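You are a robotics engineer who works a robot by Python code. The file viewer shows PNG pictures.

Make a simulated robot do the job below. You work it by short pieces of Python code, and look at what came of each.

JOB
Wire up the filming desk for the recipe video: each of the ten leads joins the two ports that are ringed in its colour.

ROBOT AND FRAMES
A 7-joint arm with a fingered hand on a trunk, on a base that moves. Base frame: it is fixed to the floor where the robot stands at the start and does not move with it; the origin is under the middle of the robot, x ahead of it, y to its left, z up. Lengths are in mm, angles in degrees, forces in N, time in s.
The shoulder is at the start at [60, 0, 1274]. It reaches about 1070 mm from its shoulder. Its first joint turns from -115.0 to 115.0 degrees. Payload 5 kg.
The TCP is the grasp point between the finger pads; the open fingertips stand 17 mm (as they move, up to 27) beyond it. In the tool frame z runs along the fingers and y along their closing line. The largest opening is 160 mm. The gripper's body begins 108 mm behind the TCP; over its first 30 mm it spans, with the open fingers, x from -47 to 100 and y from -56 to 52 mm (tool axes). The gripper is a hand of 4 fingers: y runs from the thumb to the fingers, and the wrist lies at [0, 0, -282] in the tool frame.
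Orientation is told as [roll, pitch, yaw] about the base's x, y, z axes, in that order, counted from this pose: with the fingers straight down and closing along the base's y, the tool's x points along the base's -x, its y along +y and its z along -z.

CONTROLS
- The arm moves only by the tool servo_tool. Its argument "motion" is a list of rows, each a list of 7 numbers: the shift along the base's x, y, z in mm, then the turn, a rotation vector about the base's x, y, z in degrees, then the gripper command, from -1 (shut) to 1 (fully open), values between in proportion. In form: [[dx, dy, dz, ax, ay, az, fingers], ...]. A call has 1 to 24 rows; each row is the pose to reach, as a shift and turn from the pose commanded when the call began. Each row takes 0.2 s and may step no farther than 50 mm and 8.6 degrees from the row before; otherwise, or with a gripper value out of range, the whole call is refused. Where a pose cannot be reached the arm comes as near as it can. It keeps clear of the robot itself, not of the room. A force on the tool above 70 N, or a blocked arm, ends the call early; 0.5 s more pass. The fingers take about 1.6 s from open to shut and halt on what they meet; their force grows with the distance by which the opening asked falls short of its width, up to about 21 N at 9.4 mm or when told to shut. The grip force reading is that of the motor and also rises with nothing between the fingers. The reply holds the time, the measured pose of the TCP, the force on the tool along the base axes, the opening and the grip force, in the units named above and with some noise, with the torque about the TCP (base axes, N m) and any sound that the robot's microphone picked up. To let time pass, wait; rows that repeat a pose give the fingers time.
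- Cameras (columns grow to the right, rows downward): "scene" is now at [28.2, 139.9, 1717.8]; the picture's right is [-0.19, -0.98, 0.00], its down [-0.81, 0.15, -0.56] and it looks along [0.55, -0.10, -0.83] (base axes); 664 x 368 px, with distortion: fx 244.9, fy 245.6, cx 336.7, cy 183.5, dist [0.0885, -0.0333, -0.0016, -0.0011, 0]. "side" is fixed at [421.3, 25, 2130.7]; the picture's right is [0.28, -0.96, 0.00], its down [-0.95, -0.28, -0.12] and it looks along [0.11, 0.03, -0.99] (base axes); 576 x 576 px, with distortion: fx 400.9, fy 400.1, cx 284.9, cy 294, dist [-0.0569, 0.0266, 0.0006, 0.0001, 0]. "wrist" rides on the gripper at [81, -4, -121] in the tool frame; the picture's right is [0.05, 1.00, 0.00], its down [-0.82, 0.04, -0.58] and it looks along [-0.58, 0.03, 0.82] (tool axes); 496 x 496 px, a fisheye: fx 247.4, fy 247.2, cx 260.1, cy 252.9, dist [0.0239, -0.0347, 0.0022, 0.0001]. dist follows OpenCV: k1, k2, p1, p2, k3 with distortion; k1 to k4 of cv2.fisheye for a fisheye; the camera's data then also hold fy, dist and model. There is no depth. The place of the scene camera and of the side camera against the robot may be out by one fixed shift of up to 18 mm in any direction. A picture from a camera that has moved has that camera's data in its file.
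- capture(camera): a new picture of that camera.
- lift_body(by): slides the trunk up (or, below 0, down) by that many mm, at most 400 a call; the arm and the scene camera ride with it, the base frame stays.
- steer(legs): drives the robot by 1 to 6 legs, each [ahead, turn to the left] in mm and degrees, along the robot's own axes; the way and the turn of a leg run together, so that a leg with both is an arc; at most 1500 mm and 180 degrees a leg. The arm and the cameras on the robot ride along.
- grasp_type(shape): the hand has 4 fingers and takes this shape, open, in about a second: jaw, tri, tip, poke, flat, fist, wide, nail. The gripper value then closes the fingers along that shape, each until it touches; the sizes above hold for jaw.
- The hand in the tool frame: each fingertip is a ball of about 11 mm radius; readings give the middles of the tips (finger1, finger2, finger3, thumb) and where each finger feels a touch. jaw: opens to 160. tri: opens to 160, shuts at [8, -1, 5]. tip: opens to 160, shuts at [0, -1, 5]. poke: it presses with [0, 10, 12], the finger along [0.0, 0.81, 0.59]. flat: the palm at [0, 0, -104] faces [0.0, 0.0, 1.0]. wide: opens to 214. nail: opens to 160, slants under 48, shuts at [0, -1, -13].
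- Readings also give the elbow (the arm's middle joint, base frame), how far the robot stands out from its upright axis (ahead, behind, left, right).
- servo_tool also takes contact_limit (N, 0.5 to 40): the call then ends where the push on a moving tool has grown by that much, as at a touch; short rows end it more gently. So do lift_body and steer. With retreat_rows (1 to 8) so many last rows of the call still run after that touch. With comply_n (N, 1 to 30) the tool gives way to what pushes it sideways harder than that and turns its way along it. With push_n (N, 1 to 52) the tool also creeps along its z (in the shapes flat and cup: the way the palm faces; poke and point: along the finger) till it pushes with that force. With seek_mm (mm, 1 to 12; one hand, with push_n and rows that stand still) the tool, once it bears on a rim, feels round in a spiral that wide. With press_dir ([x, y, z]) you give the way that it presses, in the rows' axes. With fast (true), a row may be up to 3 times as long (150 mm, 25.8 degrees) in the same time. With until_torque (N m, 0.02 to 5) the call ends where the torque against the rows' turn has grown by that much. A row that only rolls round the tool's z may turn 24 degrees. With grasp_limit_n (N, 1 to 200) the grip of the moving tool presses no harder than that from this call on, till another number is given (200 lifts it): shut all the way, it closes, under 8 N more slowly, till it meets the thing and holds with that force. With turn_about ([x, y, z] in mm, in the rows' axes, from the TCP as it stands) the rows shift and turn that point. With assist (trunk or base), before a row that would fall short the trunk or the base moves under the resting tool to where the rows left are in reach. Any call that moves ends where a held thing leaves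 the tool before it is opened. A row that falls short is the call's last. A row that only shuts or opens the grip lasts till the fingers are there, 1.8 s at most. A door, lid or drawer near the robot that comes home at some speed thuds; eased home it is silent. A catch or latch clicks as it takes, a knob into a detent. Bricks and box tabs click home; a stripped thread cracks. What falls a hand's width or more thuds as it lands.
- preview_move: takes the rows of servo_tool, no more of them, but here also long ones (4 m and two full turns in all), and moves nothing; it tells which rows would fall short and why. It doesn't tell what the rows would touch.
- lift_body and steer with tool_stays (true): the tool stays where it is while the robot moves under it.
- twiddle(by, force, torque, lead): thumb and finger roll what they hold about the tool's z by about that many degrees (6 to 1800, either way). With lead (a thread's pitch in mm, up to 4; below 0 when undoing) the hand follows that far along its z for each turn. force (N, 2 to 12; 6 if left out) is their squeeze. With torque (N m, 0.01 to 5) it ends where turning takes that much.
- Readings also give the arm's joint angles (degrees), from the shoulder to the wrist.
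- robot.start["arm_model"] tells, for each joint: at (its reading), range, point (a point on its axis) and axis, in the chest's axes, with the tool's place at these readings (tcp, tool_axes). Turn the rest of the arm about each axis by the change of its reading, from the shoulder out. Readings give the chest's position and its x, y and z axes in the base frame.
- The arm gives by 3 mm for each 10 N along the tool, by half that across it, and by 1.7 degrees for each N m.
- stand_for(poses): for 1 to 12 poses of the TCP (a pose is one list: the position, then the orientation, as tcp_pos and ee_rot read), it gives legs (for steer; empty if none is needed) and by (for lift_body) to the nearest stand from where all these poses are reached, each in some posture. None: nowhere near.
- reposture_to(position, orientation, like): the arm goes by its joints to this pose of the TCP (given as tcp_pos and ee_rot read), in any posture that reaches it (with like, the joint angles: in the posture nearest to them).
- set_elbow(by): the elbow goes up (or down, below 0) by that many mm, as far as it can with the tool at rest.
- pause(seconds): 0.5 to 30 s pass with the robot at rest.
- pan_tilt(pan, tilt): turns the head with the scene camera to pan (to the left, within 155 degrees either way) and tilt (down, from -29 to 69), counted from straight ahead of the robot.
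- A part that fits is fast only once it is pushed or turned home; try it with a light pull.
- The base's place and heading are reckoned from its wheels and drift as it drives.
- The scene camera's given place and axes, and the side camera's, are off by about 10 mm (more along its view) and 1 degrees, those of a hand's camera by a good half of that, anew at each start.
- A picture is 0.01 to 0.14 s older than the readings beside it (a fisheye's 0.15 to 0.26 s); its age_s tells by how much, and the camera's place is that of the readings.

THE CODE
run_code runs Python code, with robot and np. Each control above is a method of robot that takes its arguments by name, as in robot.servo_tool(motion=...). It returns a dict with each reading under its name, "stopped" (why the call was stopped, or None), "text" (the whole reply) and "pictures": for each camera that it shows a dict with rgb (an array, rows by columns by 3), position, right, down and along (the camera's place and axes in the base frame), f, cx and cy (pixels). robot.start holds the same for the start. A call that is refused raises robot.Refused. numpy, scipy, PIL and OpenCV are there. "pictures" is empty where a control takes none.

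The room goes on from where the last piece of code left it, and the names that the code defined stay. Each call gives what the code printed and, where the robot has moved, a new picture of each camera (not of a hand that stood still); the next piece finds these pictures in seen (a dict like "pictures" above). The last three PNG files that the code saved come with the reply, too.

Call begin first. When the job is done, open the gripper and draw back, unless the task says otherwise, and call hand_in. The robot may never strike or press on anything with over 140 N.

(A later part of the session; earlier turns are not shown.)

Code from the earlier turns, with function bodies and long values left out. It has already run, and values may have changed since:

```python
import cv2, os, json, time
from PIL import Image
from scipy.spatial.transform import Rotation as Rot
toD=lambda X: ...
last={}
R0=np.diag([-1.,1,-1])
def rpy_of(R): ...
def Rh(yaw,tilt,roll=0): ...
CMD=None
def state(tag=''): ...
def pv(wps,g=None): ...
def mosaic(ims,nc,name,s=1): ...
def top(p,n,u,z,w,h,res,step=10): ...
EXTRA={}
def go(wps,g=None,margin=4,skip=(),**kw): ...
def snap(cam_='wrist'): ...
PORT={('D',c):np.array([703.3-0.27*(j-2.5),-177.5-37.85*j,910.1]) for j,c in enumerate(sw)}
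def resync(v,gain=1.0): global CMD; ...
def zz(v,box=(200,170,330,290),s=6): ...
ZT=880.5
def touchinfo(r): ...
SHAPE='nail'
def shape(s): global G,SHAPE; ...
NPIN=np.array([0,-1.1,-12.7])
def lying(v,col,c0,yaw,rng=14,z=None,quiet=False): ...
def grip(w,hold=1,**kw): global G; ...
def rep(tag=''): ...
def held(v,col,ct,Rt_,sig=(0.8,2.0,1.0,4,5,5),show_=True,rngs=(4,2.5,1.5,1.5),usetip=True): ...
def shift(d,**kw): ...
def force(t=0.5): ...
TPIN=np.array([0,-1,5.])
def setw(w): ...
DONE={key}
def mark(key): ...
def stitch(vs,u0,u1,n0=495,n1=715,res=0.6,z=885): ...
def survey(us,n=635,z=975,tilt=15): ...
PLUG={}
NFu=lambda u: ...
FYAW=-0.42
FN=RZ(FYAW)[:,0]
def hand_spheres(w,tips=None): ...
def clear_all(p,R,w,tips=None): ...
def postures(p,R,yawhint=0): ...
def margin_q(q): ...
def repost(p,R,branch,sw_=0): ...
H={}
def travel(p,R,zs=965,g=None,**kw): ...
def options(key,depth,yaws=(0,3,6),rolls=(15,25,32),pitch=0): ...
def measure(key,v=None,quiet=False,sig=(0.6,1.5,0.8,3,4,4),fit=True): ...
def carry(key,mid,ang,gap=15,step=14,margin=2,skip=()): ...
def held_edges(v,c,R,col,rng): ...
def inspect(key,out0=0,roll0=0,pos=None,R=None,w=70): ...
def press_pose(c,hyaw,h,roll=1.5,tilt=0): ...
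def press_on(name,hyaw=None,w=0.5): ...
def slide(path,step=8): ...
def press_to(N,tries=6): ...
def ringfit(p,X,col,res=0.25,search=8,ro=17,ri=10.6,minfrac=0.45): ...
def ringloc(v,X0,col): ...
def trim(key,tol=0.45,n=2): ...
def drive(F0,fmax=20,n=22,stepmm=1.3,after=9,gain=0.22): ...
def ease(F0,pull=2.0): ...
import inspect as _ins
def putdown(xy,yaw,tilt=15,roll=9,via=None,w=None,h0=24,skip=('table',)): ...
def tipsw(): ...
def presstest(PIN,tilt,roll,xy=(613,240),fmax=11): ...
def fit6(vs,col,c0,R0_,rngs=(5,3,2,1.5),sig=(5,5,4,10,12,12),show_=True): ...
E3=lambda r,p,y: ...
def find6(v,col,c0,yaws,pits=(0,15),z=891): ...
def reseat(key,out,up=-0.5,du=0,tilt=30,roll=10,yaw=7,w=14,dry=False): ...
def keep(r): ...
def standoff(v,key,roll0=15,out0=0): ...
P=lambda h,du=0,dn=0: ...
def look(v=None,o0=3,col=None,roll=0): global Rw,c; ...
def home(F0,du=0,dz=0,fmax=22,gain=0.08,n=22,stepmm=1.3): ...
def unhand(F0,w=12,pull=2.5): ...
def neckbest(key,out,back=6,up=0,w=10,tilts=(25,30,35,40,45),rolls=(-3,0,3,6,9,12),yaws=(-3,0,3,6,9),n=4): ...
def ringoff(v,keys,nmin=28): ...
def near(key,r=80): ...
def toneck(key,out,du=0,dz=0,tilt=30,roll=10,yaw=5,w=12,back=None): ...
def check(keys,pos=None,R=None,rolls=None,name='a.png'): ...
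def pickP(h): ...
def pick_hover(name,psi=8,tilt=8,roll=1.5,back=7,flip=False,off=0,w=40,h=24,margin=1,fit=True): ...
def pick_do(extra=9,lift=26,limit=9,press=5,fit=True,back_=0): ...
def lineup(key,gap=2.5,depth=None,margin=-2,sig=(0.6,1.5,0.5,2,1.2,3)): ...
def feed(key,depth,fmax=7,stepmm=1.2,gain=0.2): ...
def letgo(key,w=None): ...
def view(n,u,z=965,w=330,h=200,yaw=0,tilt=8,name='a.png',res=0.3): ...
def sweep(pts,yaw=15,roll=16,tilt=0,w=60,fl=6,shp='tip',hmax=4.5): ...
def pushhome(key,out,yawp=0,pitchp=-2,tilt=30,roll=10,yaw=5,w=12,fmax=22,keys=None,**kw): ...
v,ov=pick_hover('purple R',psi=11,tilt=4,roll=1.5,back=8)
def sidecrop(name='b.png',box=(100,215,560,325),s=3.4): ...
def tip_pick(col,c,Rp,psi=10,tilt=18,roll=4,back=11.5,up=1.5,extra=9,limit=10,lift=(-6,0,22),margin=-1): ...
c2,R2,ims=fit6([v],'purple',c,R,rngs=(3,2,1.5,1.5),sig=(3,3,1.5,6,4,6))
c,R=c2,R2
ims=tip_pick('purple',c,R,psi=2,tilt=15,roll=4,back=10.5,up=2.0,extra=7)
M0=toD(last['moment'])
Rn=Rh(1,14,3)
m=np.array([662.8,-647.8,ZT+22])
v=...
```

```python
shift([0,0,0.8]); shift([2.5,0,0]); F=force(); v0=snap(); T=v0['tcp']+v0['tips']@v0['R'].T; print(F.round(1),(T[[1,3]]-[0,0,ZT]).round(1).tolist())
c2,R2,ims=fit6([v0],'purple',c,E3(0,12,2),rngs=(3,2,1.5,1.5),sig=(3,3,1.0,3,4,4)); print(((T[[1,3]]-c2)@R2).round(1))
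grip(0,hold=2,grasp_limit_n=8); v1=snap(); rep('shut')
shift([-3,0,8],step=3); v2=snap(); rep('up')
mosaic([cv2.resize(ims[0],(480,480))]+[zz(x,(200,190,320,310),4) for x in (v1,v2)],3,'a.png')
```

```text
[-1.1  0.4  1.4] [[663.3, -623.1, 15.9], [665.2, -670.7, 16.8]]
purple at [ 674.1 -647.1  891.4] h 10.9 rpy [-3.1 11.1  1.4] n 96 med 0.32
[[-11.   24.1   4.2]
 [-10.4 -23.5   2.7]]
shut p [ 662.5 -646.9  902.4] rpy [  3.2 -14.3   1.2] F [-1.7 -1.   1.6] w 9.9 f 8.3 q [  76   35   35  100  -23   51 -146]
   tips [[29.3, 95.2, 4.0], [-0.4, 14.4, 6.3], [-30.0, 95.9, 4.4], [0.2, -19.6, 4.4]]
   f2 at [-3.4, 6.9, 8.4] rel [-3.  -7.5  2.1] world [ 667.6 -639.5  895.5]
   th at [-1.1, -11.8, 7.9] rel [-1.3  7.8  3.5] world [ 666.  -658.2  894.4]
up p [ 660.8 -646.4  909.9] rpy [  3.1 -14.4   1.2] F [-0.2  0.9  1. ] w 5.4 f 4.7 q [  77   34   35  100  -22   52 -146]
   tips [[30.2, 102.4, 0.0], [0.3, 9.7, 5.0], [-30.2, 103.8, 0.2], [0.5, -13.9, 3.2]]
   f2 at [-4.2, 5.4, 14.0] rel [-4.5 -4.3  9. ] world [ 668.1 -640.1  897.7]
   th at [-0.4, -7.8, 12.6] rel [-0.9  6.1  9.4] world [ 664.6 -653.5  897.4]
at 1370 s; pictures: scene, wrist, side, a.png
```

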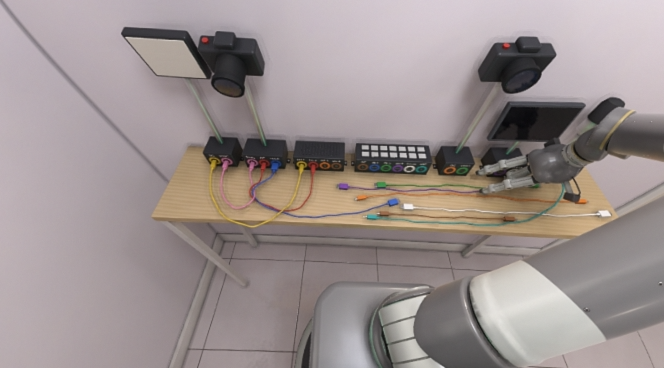

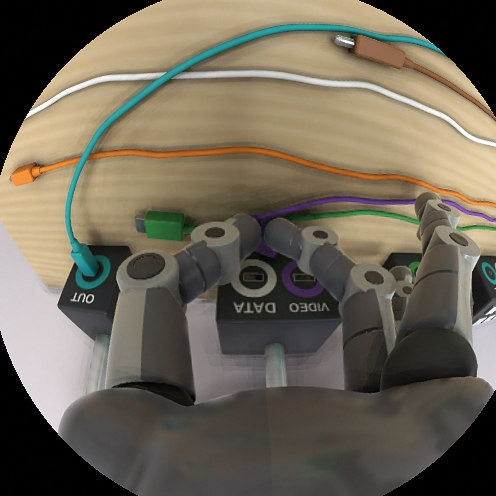

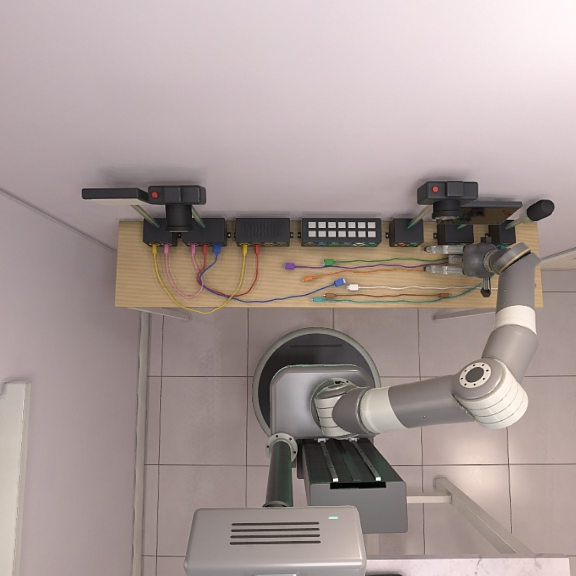

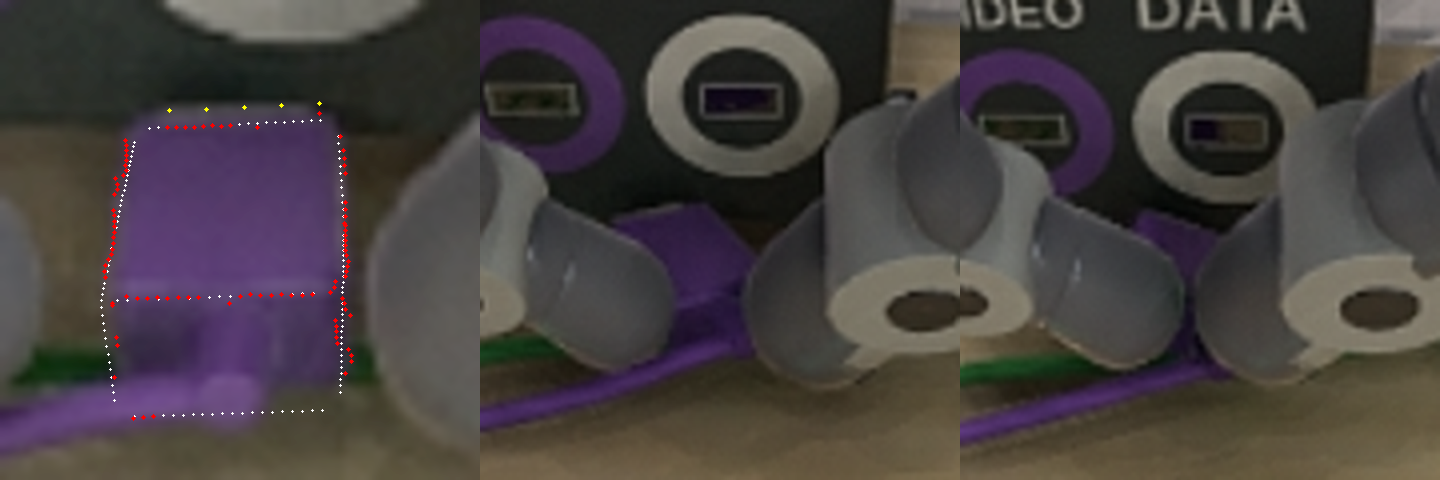

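```python
grip(22,hold=1); shift([-4,0,12],step=4); go([((640,-646,940),Rh(3,16,2))],margin=1,step=10); setw(70); force(); v=snap(); resync(v,.7)
Image.fromarray(top(v,655,-645,884,160,110,0.15,10)).save('b.png')
c,R,ims=find6(v,'purple',(675,-644),(0,12,25,35),pits=(0,12),z=890); mosaic(ims,1,'a.png',1.5)
```

```text
purple at [ 677.1 -644.2  889.8] h 9.3 rpy [-4.   7.5 19.5] n 67 med 0.43
at 1375 s; pictures: scene, wrist, side, b.png, a.png
```

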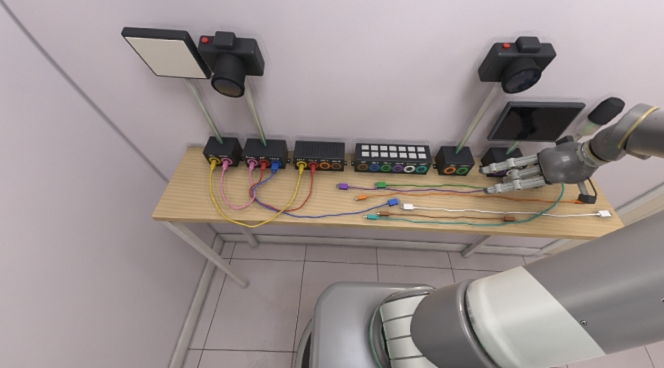

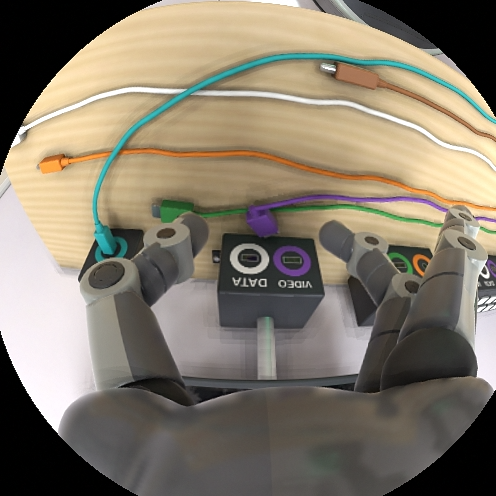

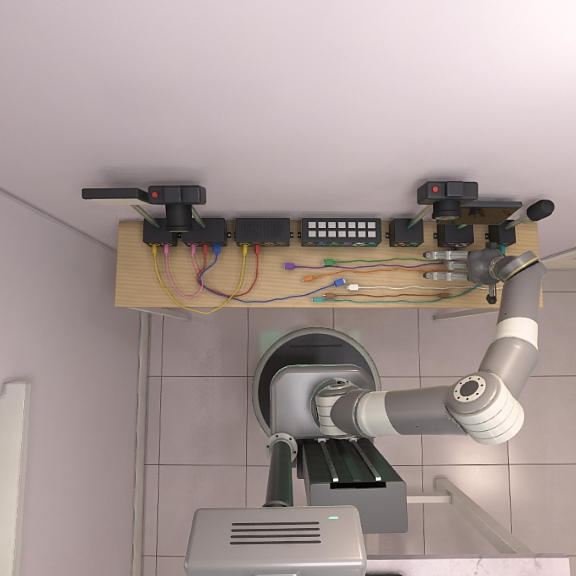

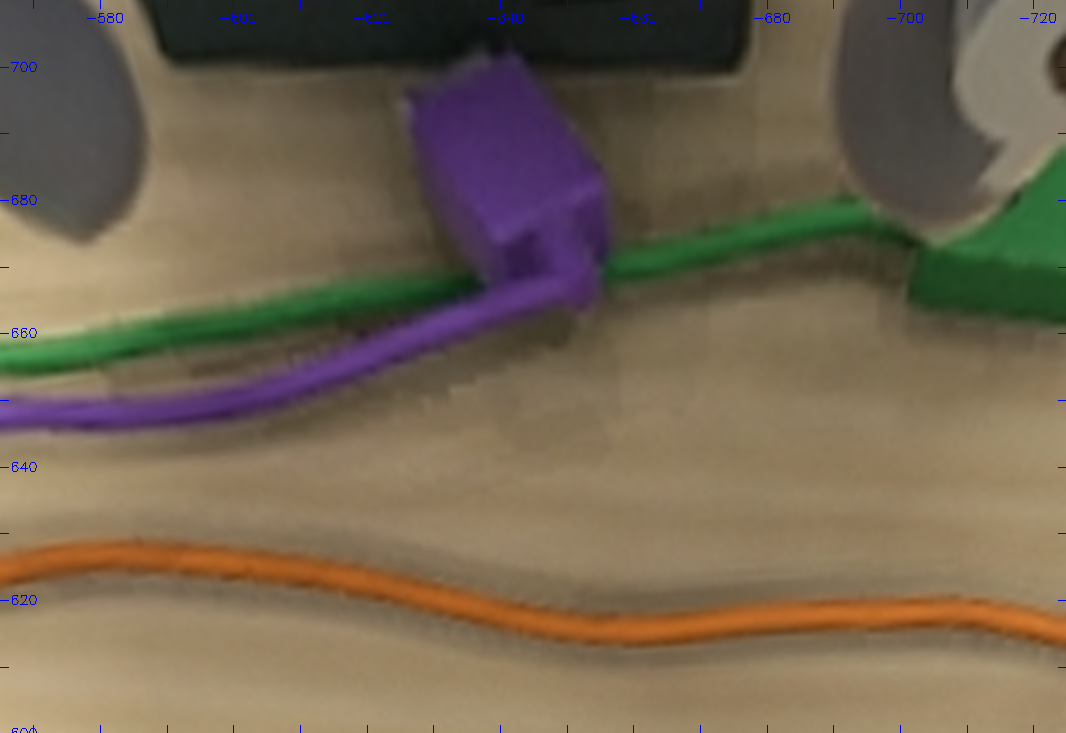

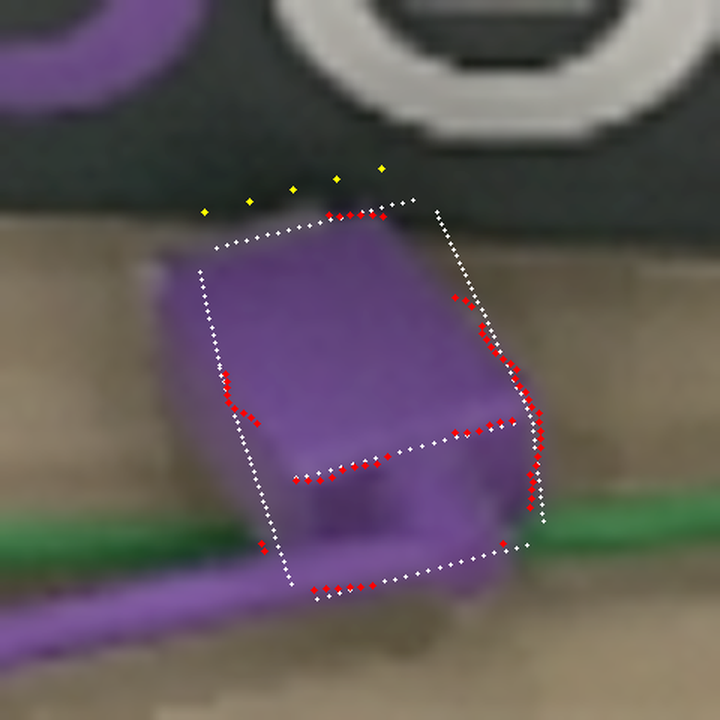

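```python
def tipsT(w): return np.array([[30,95,4.3],[0,w/2+9.5,6.],[-30,95,4.3],[0,-w/2-12.5,4.]])
def tipsN(w): return np.array([[30,95,4.3],[0,w/2+8.5,-12.5],[-30,95,4.3],[0,-w/2-13.5,-14.]])
sav=dict(EXTRA); savD=set(DONE)
def table(key,nb,dist,shape_,up,tilts,rolls,yaws):
    global SHAPE
    for k in nb: mark(k)
    s0=SHAPE; SHAPE=shape_
    for t in tilts:
        for ro in rolls:
            row=[]
            for y in yaws:
                R=Rh(FYAW+y,t,ro); m=PORT[key]-FN*dist+[0,-(dist-4)*np.sin(np.radians(min(y,6))),up]; p=m-R@(TPIN if shape_=='tip' else NPIN)
                a=clear_all(p,R,15,tips=tipsT(15) if shape_=='tip' else tipsN(14)); k=next(iter(a)); row.append(f'{y}:{a[k]:.0f}{k[0]}/{k[1][:6]}')
            print(key,shape_,'t',t,'r',ro,' '.join(row))
    SHAPE=s0; EXTRA.clear(); EXTRA.update(sav); DONE.clear(); DONE.update(savD)
table(('D','green'),[('D','blue')],29,'tip',0,(20,30,40),(0,5,10),(0,4,8,12,16,20))
table(('D','green'),[('D','blue')],25,'nail',5,(0,10),(0,5,10),(4,8,12,16,20))
```

```text
('D', 'green') tip t 20 r 0 0:-10f3/D 4:-4f2/pDblue 8:-1f2/pDblue 12:1f2/pDblue 16:2f2/rDblue 20:4f2/rDblue
('D', 'green') tip t 20 r 5 0:-7f3/D 4:-2f2/pDblue 8:0f2/pDblue 12:2f2/pDblue 16:4f2/pDblue 20:5f2/pDblue
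('D', 'green') tip t 20 r 10 0:-4f3/D 4:0f2/pDblue 8:2f2/pDblue 12:3f2/pDblue 16:4f2/pDblue 20:5th/D
('D', 'green') tip t 30 r 0 0:-8f3/D 4:-2f2/pDblue 8:-0f2/pDblue 12:2f2/rDblue 16:3f2/rDblue 20:4f2/rDblue
('D', 'green') tip t 30 r 5 0:-3f3/D 4:-1f2/pDblue 8:2f2/pDblue 12:3f2/pDblue 16:4f2/pDblue 20:6f2/pDblue
('D', 'green') tip t 30 r 10 0:-2f2/pDblue 4:1f2/pDblue 8:3f2/pDblue 12:4f2/pDblue 16:5f2/pDblue 20:7f2/pDblue
('D', 'green') tip t 40 r 0 0:-4f3/D 4:-2f2/rDblue 8:0f2/rDblue 12:1f1/table 16:1f1/table 20:1f1/table
('D', 'green') tip t 40 r 5 0:-2f2/pDblue 4:0f2/pDblue 8:2f2/pDblue 12:4f2/pDblue 16:5f2/pDblue 20:6f2/pDblue
('D', 'green') tip t 40 r 10 0:-1f2/pDblue 4:1f2/pDblue 8:3f2/pDblue 12:5f2/pDblue 16:6f2/pDblue 20:7f2/pDblue
('D', 'green') nail t 0 r 0 4:-11f3/D 8:-7f2/pDblue 12:-6f2/pDblue 16:-7th/D 20:-10th/D
('D', 'green') nail t 0 r 5 4:-11f3/D 8:-6f3/D 12:-4th/D 16:-8th/D 20:-13th/D
('D', 'green') nail t 0 r 10 4:-11f3/D 8:-5f3/D 12:-4th/D 16:-9th/D 20:-14th/D
('D', 'green') nail t 10 r 0 4:-12f3/D 8:-6f2/pDblue 12:-5f2/pDblue 16:-3f2/pDblue 20:-5th/D
('D', 'green') nail t 10 r 5 4:-10f3/D 8:-4f2/pDblue 12:-3f2/pDblue 16:-3th/D 20:-8th/D
('D', 'green') nail t 10 r 10 4:-8f3/D 8:-2f2/pDblue 12:-1f2/pDblue 16:-5th/D 20:-10th/D
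at 1375 s; pictures: none, as the robot has not moved
```

```python
c,R,ims=fit6([v],'purple',(676,-641,889.3),E3(-3,11,30),rngs=(4,3,2,1.5,1.5),sig=(4,4,0.5,4,3,6))
go([((625,-645,965),Rh(8,8,3))],margin=1); shape('nail'); setw(50)
PLUG['purple R']=(c.copy(),30.); H.update(name='purple R',col='purple',psi=-18,tilt=3,roll=1.5,back=0.5,flip=False,off=0)
for h in (24,0): print(clear_all(*pickP(h),32))
go([pickP(26)],margin=1); setw(40); v2=snap(); resync(v2,.8)
c2,R2,ims2=fit6([v,v2],'purple',c,R,rngs=(3,2,1.5,1.5),sig=(4,4,1.5,4,3,6)); mosaic(ims+ims2,3,'a.png')
Image.fromarray(top(v2,665,-645,882.7,120,90,0.15,10)).save('b.png')
```

```text
purple at [ 676.9 -642.7  889.3] h 8.8 rpy [-0.1  8.2 29.6] n 91 med 0.28
{('th', 'F'): 4.9, ('palm', 'mon'): 10.0, ('wrist', 'mon'): 11.3, ('f3', 'E'): 11.4}
{('th', 'table'): -1.0, ('f2', 'table'): 1.1, ('f1', 'table'): 4.6, ('th', 'F'): 4.9, ('f3', 'table'): 7.7}
purple at [ 675.  -642.8  891. ] h 10.5 rpy [ 0.6  9.1 29.1] n 198 med 0.31
at 1383 s; pictures: scene, wrist, side, a.png, b.png
```

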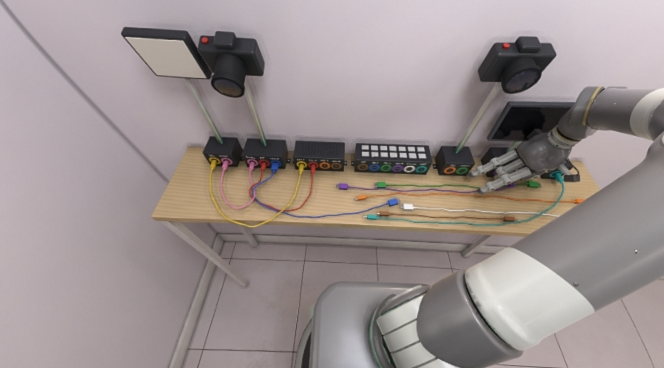

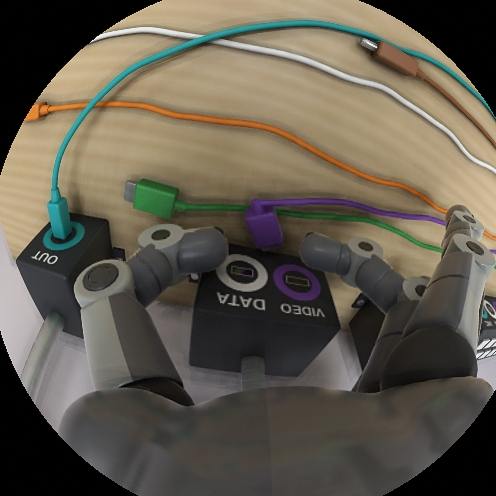

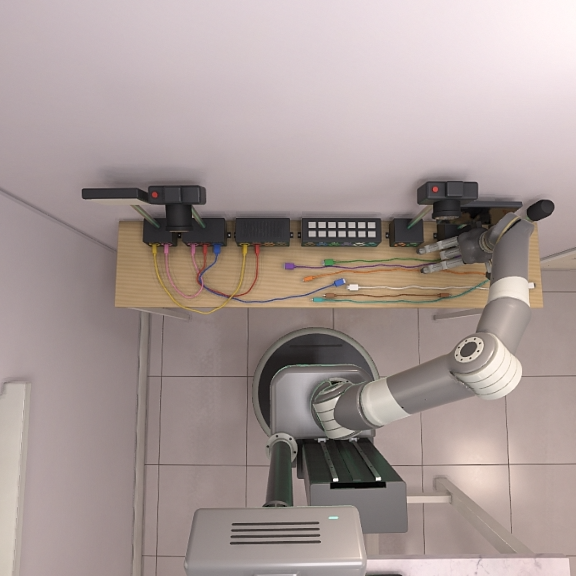

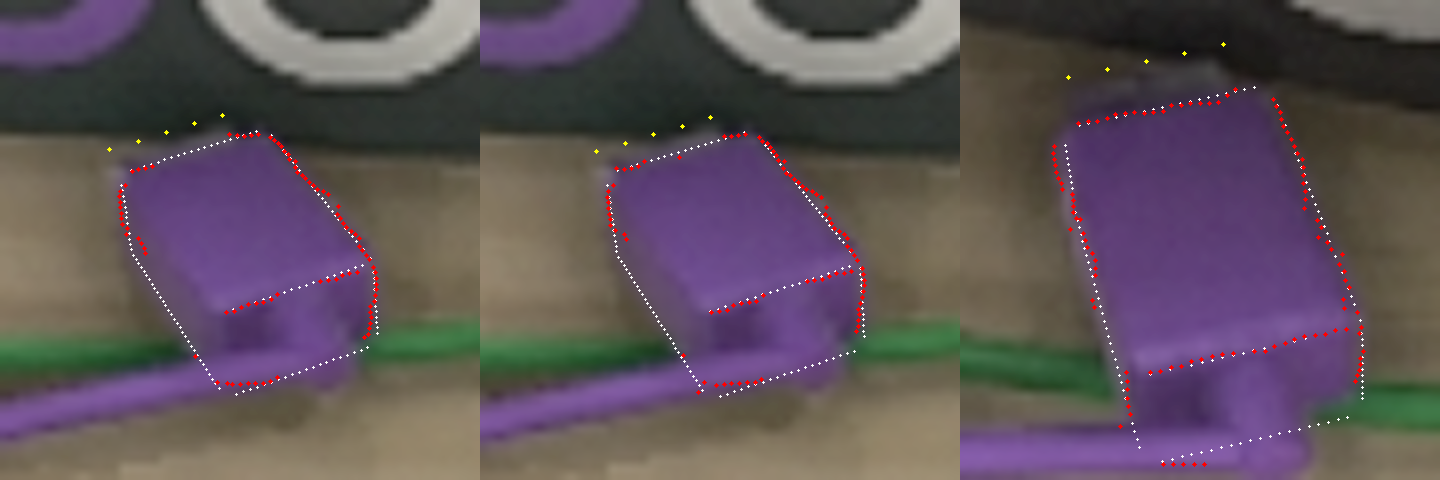

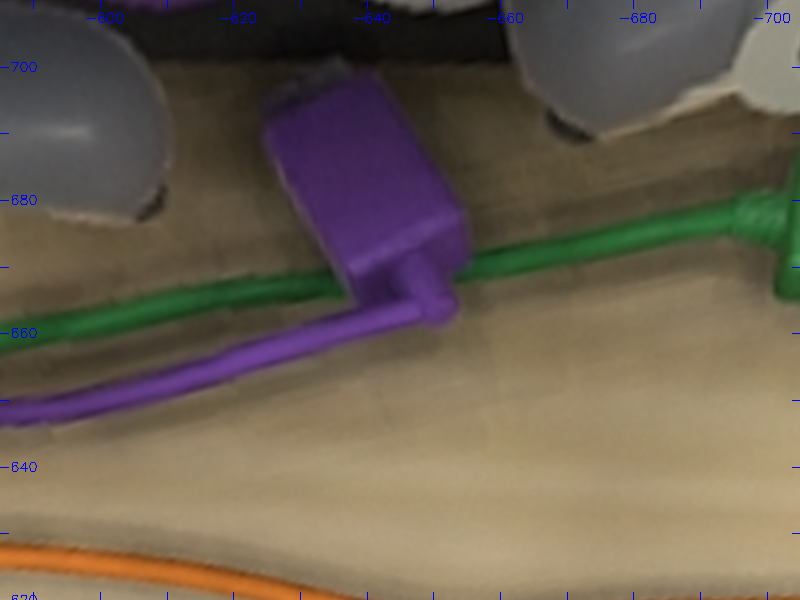

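```python
PLUG['purple R']=(np.array([676.3,-642.8,889.5]),29.5); H.update(back=-1.8,psi=-19)
print(clear_all(*pickP(0),31))
ims=pick_do(extra=9,lift=16,limit=7,press=4,back_=8); mosaic(ims,len(ims),'a.png'); rep()
```

```text
{('th', 'table'): -1.0, ('f2', 'table'): 1.1, ('th', 'F'): 4.3, ('f1', 'table'): 4.6, ('f3', 'E'): 6.9}
   th at [1.1, -28.5, -0.1] rel [ 1.2 -0.3 14.3] world [ 683.5 -666.1  878.2]
down: pinch height 11.7 off [3.2 1.4 2.7]
lifted p [ 671.4 -638.8  892.7] rpy [ 1.8 -3.1 10.6] F [-0.1  0.7  1.5] w 14.8 f 7.3 q [  67   38   31   92  -36   64 -148]
purple held: d [0.9 1.1 0.8 0.7 1.  2.2] n 53 0 med 0.77 rpy [-0.2  1.2 17.7] pinch [ 0.9 -1.   4.8]
skew -7.0
 p [ 671.4 -638.8  892.7] rpy [ 1.8 -3.1 10.6] F [-0.1  0.7  1.5] w 14.8 f 7.3 q [  67   38   31   92  -36   64 -148]
   tips [[29.8, 99.0, 1.9], [0.7, 15.5, -11.8], [-29.9, 94.2, 4.2], [0.0, -21.9, -14.1]]
   f2 at [-0.9, 8.1, -12.0] rel [-1.6 -7.4 -0.2] world [ 670.2 -631.1  905. ]
   th at [2.5, -10.3, -14.0] rel [ 2.5 11.6  0.1] world [ 670.2 -649.9  906.2]
at 1393 s; pictures: scene, wrist, side, a.png
```

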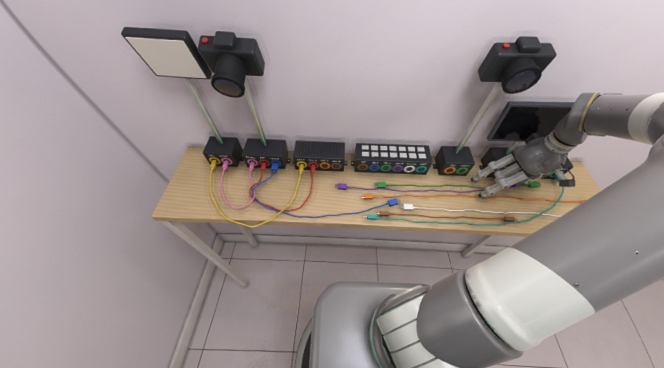

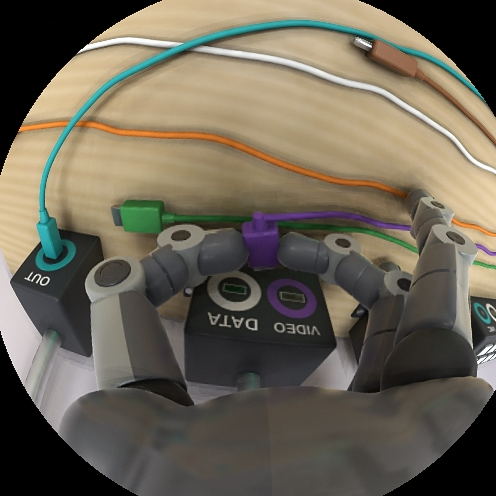

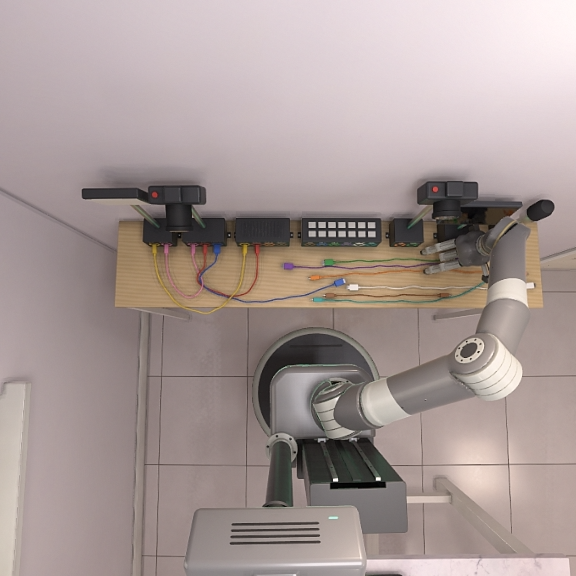

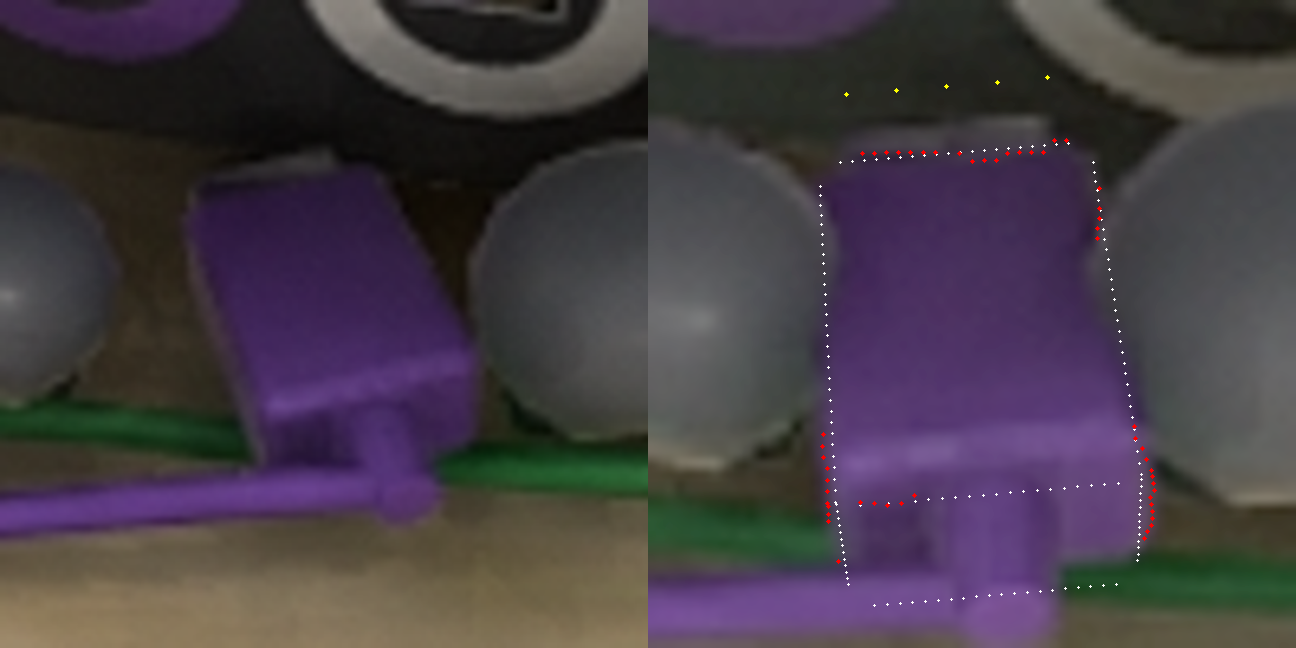

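```python
go([(CMD[0]+[-6,0,8],Rh(8,3,6))],margin=None,step=4,astep=2,check=False); force(); v=snap(); resync(v,.7); rep()
mid=(v['tips'][1]+v['tips'][3])/2+[0,1,0]; Rt=Rh(10.6,3,1.8).T@E3(0,9,18)
ct,Rt,im=held(v,'purple',mid+Rt@[-2,0,-2.5],Rt,sig=(2,2,1.5,4,3,5),rngs=(4,3,2,1.5,1.5)); H.update(ct=ct,Rp=Rt); mosaic([im],1,'a.png')
Image.fromarray(top(v,650,-640,882.7,160,110,0.15,10)).save('b.png')
```

```text
p [ 664.6 -639.   901.3] rpy [ 5.6 -3.1  8. ] F [-0.   0.3 -0. ] w 14.8 f 6.5 q [  68   39   32   90  -35   69 -150]
   tips [[30.9, 94.5, 3.6], [0.7, 15.5, -11.8], [-30.0, 94.5, 3.9], [0.0, -21.9, -14.1]]
   f2 at [-1.1, 7.9, -11.8] rel [-1.8 -7.6  0. ] world [ 664.1 -632.3  913.9]
   th at [1.7, -10.9, -13.5] rel [ 1.7 11.   0.6] world [ 664.  -651.4  913.6]
purple held: d [-0.8  1.4  0.2 -1.7  0.3 -0. ] n 75 2 med 0.36 rpy [ 2.1  8.8 16.2] pinch [ 2.8 -1.4  2.3]
at 1395 s; pictures: scene, wrist, side, a.png, b.png
```

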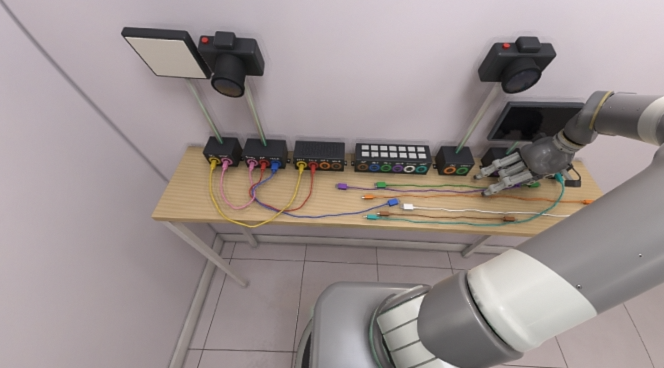

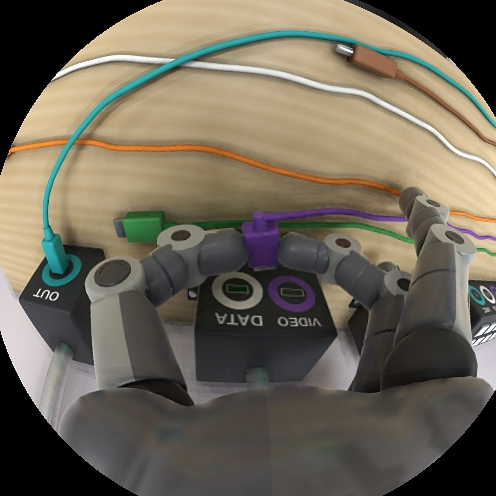

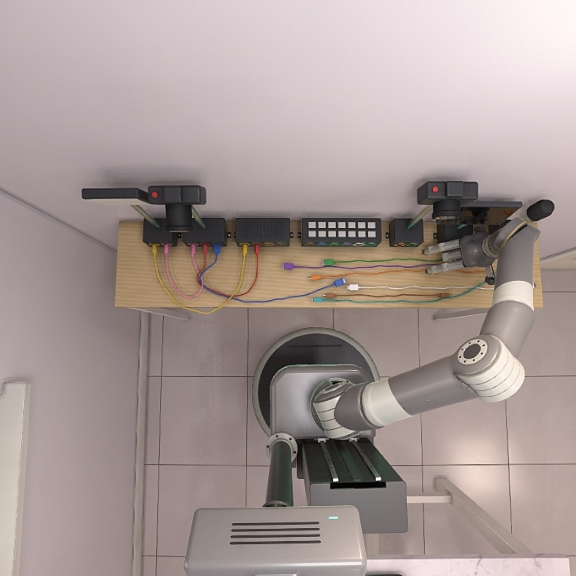

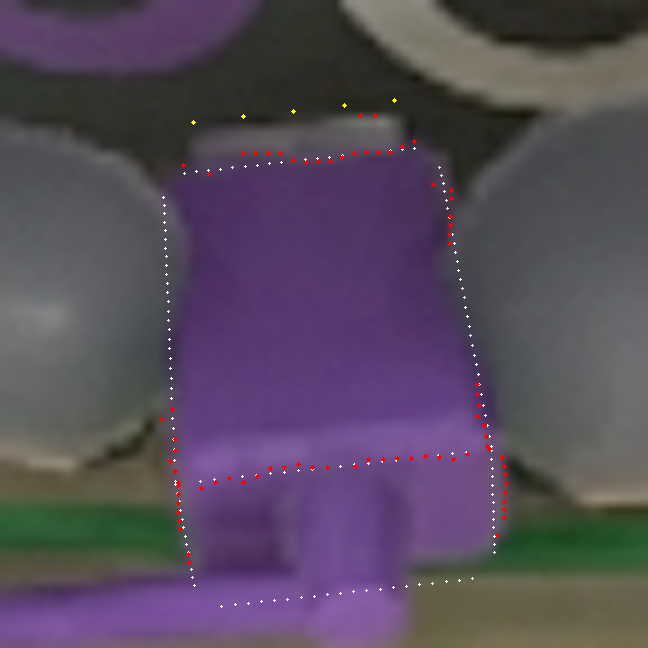

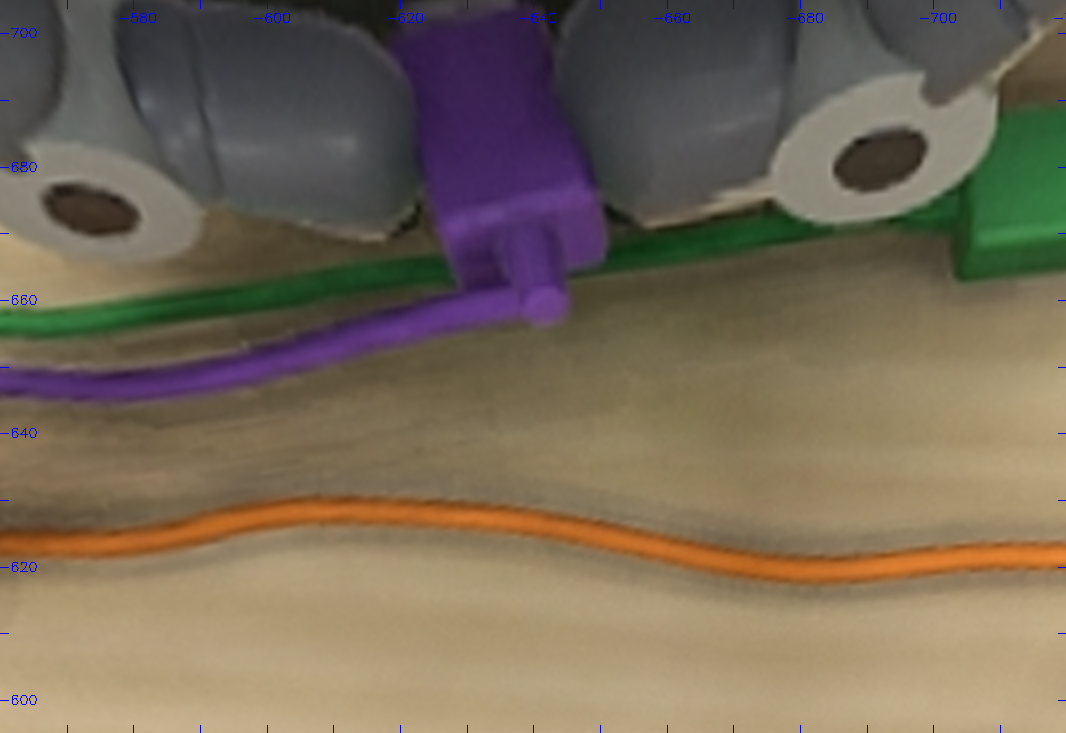

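```python
R=Rh(4,0,8); Rw=R@H['Rp']; print('plug rpy',Rot.from_matrix(Rw).as_euler('xyz',degrees=True).round(1))
cw=np.array([667.0,-630,ZT+13.5]); p=cw-R@H['ct']; print(p.round(1),clear_all(p,R,14.8),clear_all(p,R,26,tips=np.array([[30,124,-15],[0,23,-12],[-30,124,-15],[0,-25,-13.5]])))
R=Rh(4,-2,8); p=cw-R@H['ct']; print(clear_all(p,R,14.8), Rot.from_matrix(R@H['Rp']).as_euler('xyz',degrees=True).round(1))
```

```text
plug rpy [ 5.  11.4 12.7]
[ 670.5 -626.9  883.1] {('f3', 'E'): 1.0, ('th', 'table'): 1.3, ('f3', 'table'): 1.9, ('f1', 'table'): 2.1, ('wrist', 'mon'): 2.2} {('f3', 'E'): -2.0, ('th', 'table'): 0.2, ('wrist', 'mon'): 2.2, ('f2', 'table'): 7.6}
{('wrist', 'mon'): -5.7, ('f3', 'table'): 0.7, ('th', 'table'): 1.1, ('f3', 'E'): 1.2, ('f1', 'table'): 3.1} [ 5.3 13.3 12.8]
at 1395 s; pictures: none, as the robot has not moved
```

```python
go([((645,-625,935),Rh(5,6,6)),((590,-585,935),Rh(-10,6,6))],step=12,astep=4,margin=2,contact_limit=3); force(); v=snap(); resync(v,.7); state()
cb,yb,ov=lying(v,'brown',(547,-599),-90); PLUG['brown R']=(cb,yb); mosaic([ov],1,'a.png')
Image.fromarray(top(v,570,-580,884,220,130,0.2,10)).save('b.png')
R=Rh(yb-8,10,5); p=np.array([cb[0],cb[1],ZT+18])-R@H['ct']
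print(pv([((565,-545,930),Rh(-50,8,6)),(p+[0,50,30],R),(p,R)]))
for o in postures(p,Rh(-85,28,6)): print(o[0],o[1],o[2].round(0))
```

```text
Traceback (most recent call last):
  File "code202", line 1, in <module>
    go([((645,-625,935),Rh(5,6,6)),((590,-585,935),Rh(-10,6,6))],step=12,astep=4,margin=2,contact_limit=3); force(); v=snap(); resync(v,.7); state()
                                                                                                                       ~~~~^^
  File "code24", line 7, in snap
    v=_snap(cam_)
  File "code9", line 42, in snap
    p['tcp'],p['R']=pose(); p['q']=last['joint angles']
                    ~~~~^^
  File "code8", line 4, in pose
    return toD(r['tcp_pos']), RD.T@Rt(r['ee_rot'])
                                   ~~^^^^^^^^^^^^^
TypeError: 'numpy.ndarray' object is not callable
at 1401 s; pictures: scene, wrist, side
```

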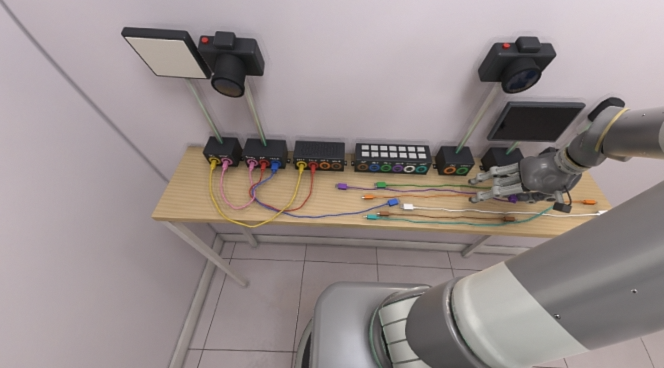

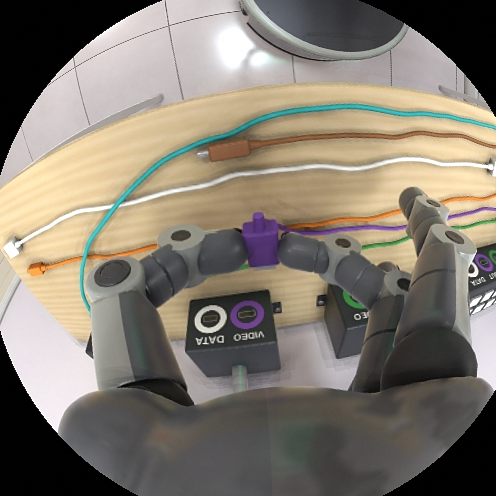

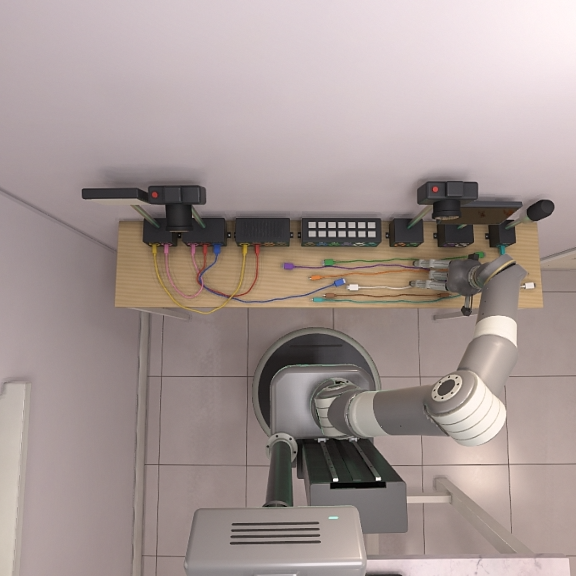

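```python
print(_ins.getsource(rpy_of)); print(R0)
def Rt(rpy): return Rot.from_euler('xyz',rpy,degrees=True).as_matrix()@R0
state(); print(rpy_of(CMD[1]).round(1))
import types,dis
used={}
def gl(co):
    s={i.argval for i in dis.get_instructions(co) if i.opname=='LOAD_GLOBAL'}
    for k_ in co.co_consts:
        if isinstance(k_,types.CodeType): s|=gl(k_)
    return s
for n_,f_ in list(globals().items()):
    if isinstance(f_,types.FunctionType) and f_.__globals__ is globals():
        for g_ in gl(f_.__code__): used.setdefault(g_,[]).append(n_)
print({g_:u_[:3] for g_,u_ in used.items() if g_ in globals() and not callable(globals()[g_]) and not isinstance(globals()[g_],types.ModuleType)})
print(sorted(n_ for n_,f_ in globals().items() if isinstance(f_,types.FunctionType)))
```

```text
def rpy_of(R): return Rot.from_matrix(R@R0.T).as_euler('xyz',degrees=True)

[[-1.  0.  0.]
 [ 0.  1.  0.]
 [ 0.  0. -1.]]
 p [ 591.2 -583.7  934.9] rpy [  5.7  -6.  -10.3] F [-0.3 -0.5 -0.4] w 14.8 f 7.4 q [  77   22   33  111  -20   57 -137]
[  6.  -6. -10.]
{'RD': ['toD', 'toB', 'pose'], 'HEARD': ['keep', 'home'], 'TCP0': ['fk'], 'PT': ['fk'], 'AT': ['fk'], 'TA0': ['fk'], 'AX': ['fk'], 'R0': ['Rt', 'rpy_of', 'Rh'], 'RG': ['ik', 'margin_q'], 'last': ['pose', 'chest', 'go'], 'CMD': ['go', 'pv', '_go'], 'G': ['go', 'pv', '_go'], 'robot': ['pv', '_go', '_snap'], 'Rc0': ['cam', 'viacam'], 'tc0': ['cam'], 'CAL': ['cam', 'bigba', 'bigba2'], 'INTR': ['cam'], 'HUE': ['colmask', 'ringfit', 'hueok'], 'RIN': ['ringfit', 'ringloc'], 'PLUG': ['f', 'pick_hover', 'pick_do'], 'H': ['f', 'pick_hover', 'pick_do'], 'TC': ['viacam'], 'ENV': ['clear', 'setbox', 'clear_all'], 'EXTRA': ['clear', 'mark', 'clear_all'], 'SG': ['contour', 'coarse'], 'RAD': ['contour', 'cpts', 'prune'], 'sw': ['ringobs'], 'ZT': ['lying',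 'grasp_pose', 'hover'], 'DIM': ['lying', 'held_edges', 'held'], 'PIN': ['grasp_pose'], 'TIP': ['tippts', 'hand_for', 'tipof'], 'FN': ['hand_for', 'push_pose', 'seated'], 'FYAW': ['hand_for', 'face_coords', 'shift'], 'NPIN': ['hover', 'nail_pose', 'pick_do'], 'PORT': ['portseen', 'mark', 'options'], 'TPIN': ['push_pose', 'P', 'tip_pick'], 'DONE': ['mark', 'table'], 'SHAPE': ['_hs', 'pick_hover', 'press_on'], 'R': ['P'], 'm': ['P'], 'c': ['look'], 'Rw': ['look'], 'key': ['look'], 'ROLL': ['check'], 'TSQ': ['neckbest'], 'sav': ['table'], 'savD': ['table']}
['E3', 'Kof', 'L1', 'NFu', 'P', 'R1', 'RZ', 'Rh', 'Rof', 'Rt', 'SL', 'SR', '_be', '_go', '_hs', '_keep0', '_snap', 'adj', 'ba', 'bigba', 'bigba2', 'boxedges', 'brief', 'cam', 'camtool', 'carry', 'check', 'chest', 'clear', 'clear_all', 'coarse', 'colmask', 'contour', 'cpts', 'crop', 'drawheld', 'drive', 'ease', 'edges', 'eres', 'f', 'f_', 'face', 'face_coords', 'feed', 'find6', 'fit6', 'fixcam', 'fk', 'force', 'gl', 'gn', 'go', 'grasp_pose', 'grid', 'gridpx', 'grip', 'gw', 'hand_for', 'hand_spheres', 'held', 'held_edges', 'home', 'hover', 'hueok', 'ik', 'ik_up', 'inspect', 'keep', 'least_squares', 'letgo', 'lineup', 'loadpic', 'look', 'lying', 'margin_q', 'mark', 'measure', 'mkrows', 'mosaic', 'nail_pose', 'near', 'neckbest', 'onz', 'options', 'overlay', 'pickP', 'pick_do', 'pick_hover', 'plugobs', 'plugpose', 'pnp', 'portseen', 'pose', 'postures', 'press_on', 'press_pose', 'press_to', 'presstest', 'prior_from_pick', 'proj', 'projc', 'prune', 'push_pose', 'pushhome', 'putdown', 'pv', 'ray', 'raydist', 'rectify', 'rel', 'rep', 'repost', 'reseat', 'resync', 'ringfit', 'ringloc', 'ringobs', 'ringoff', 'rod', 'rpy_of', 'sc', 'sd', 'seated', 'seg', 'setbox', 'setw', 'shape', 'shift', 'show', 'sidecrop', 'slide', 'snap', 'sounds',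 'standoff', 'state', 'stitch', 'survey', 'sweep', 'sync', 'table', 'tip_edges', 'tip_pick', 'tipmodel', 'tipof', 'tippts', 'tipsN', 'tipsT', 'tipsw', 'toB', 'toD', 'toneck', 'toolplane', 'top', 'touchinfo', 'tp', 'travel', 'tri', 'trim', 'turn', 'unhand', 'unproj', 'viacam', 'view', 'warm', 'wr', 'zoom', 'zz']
at 1401 s; pictures: none, as the robot has not moved
```

```python
v=snap(); resync(v,.7)
cb,yb,ov=lying(v,'brown',(547,-599),-90); PLUG['brown R']=(cb,yb); mosaic([ov],1,'a.png')
Image.fromarray(top(v,570,-580,884,220,130,0.2,10)).save('b.png')
R=Rh(yb-8,10,5); p=np.array([cb[0],cb[1],ZT+18])-R@H['ct']
print(pv([((565,-545,930),Rh(-50,8,6)),(p+[0,50,30],R),(p,R)]))
for o in postures(p,Rh(-85,28,6)): print(o[0],o[1],o[2].round(0))
```

```text
brown lying at [ 547.8 -597.8  886.4] yaw -90.1 cover 0.77 n 47 med 0.57
(15, 'every row is in reach')
-50 1 [ -5.  19. -50. 136.  -7.   8. -43.]
-50 -1 [ -5.  19. -50. 136. 178.  -8. 140.]
-25 1 [ 17.  14. -25. 136. -57.  13.   2.]
-25 -1 [  17.   14.  -25.  136.  130.  -13. -172.]
0 1 [ 41.  13.  -0. 136. -72.  19.  12.]
0 -1 [  41.   13.   -0.  136.  117.  -19. -159.]
25 1 [ 64.  14.  25. 136. -81.  25.  16.]
25 1 [ 64.  14.  25. 136. -81.  25.  16.]
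50 1 [ 87.  19.  50. 136. -91.  34.  17.]
50 1 [ 87.  19.  50. 136. -91.  34.  17.]
at 1402 s; pictures: scene, wrist, side, a.png, b.png
```

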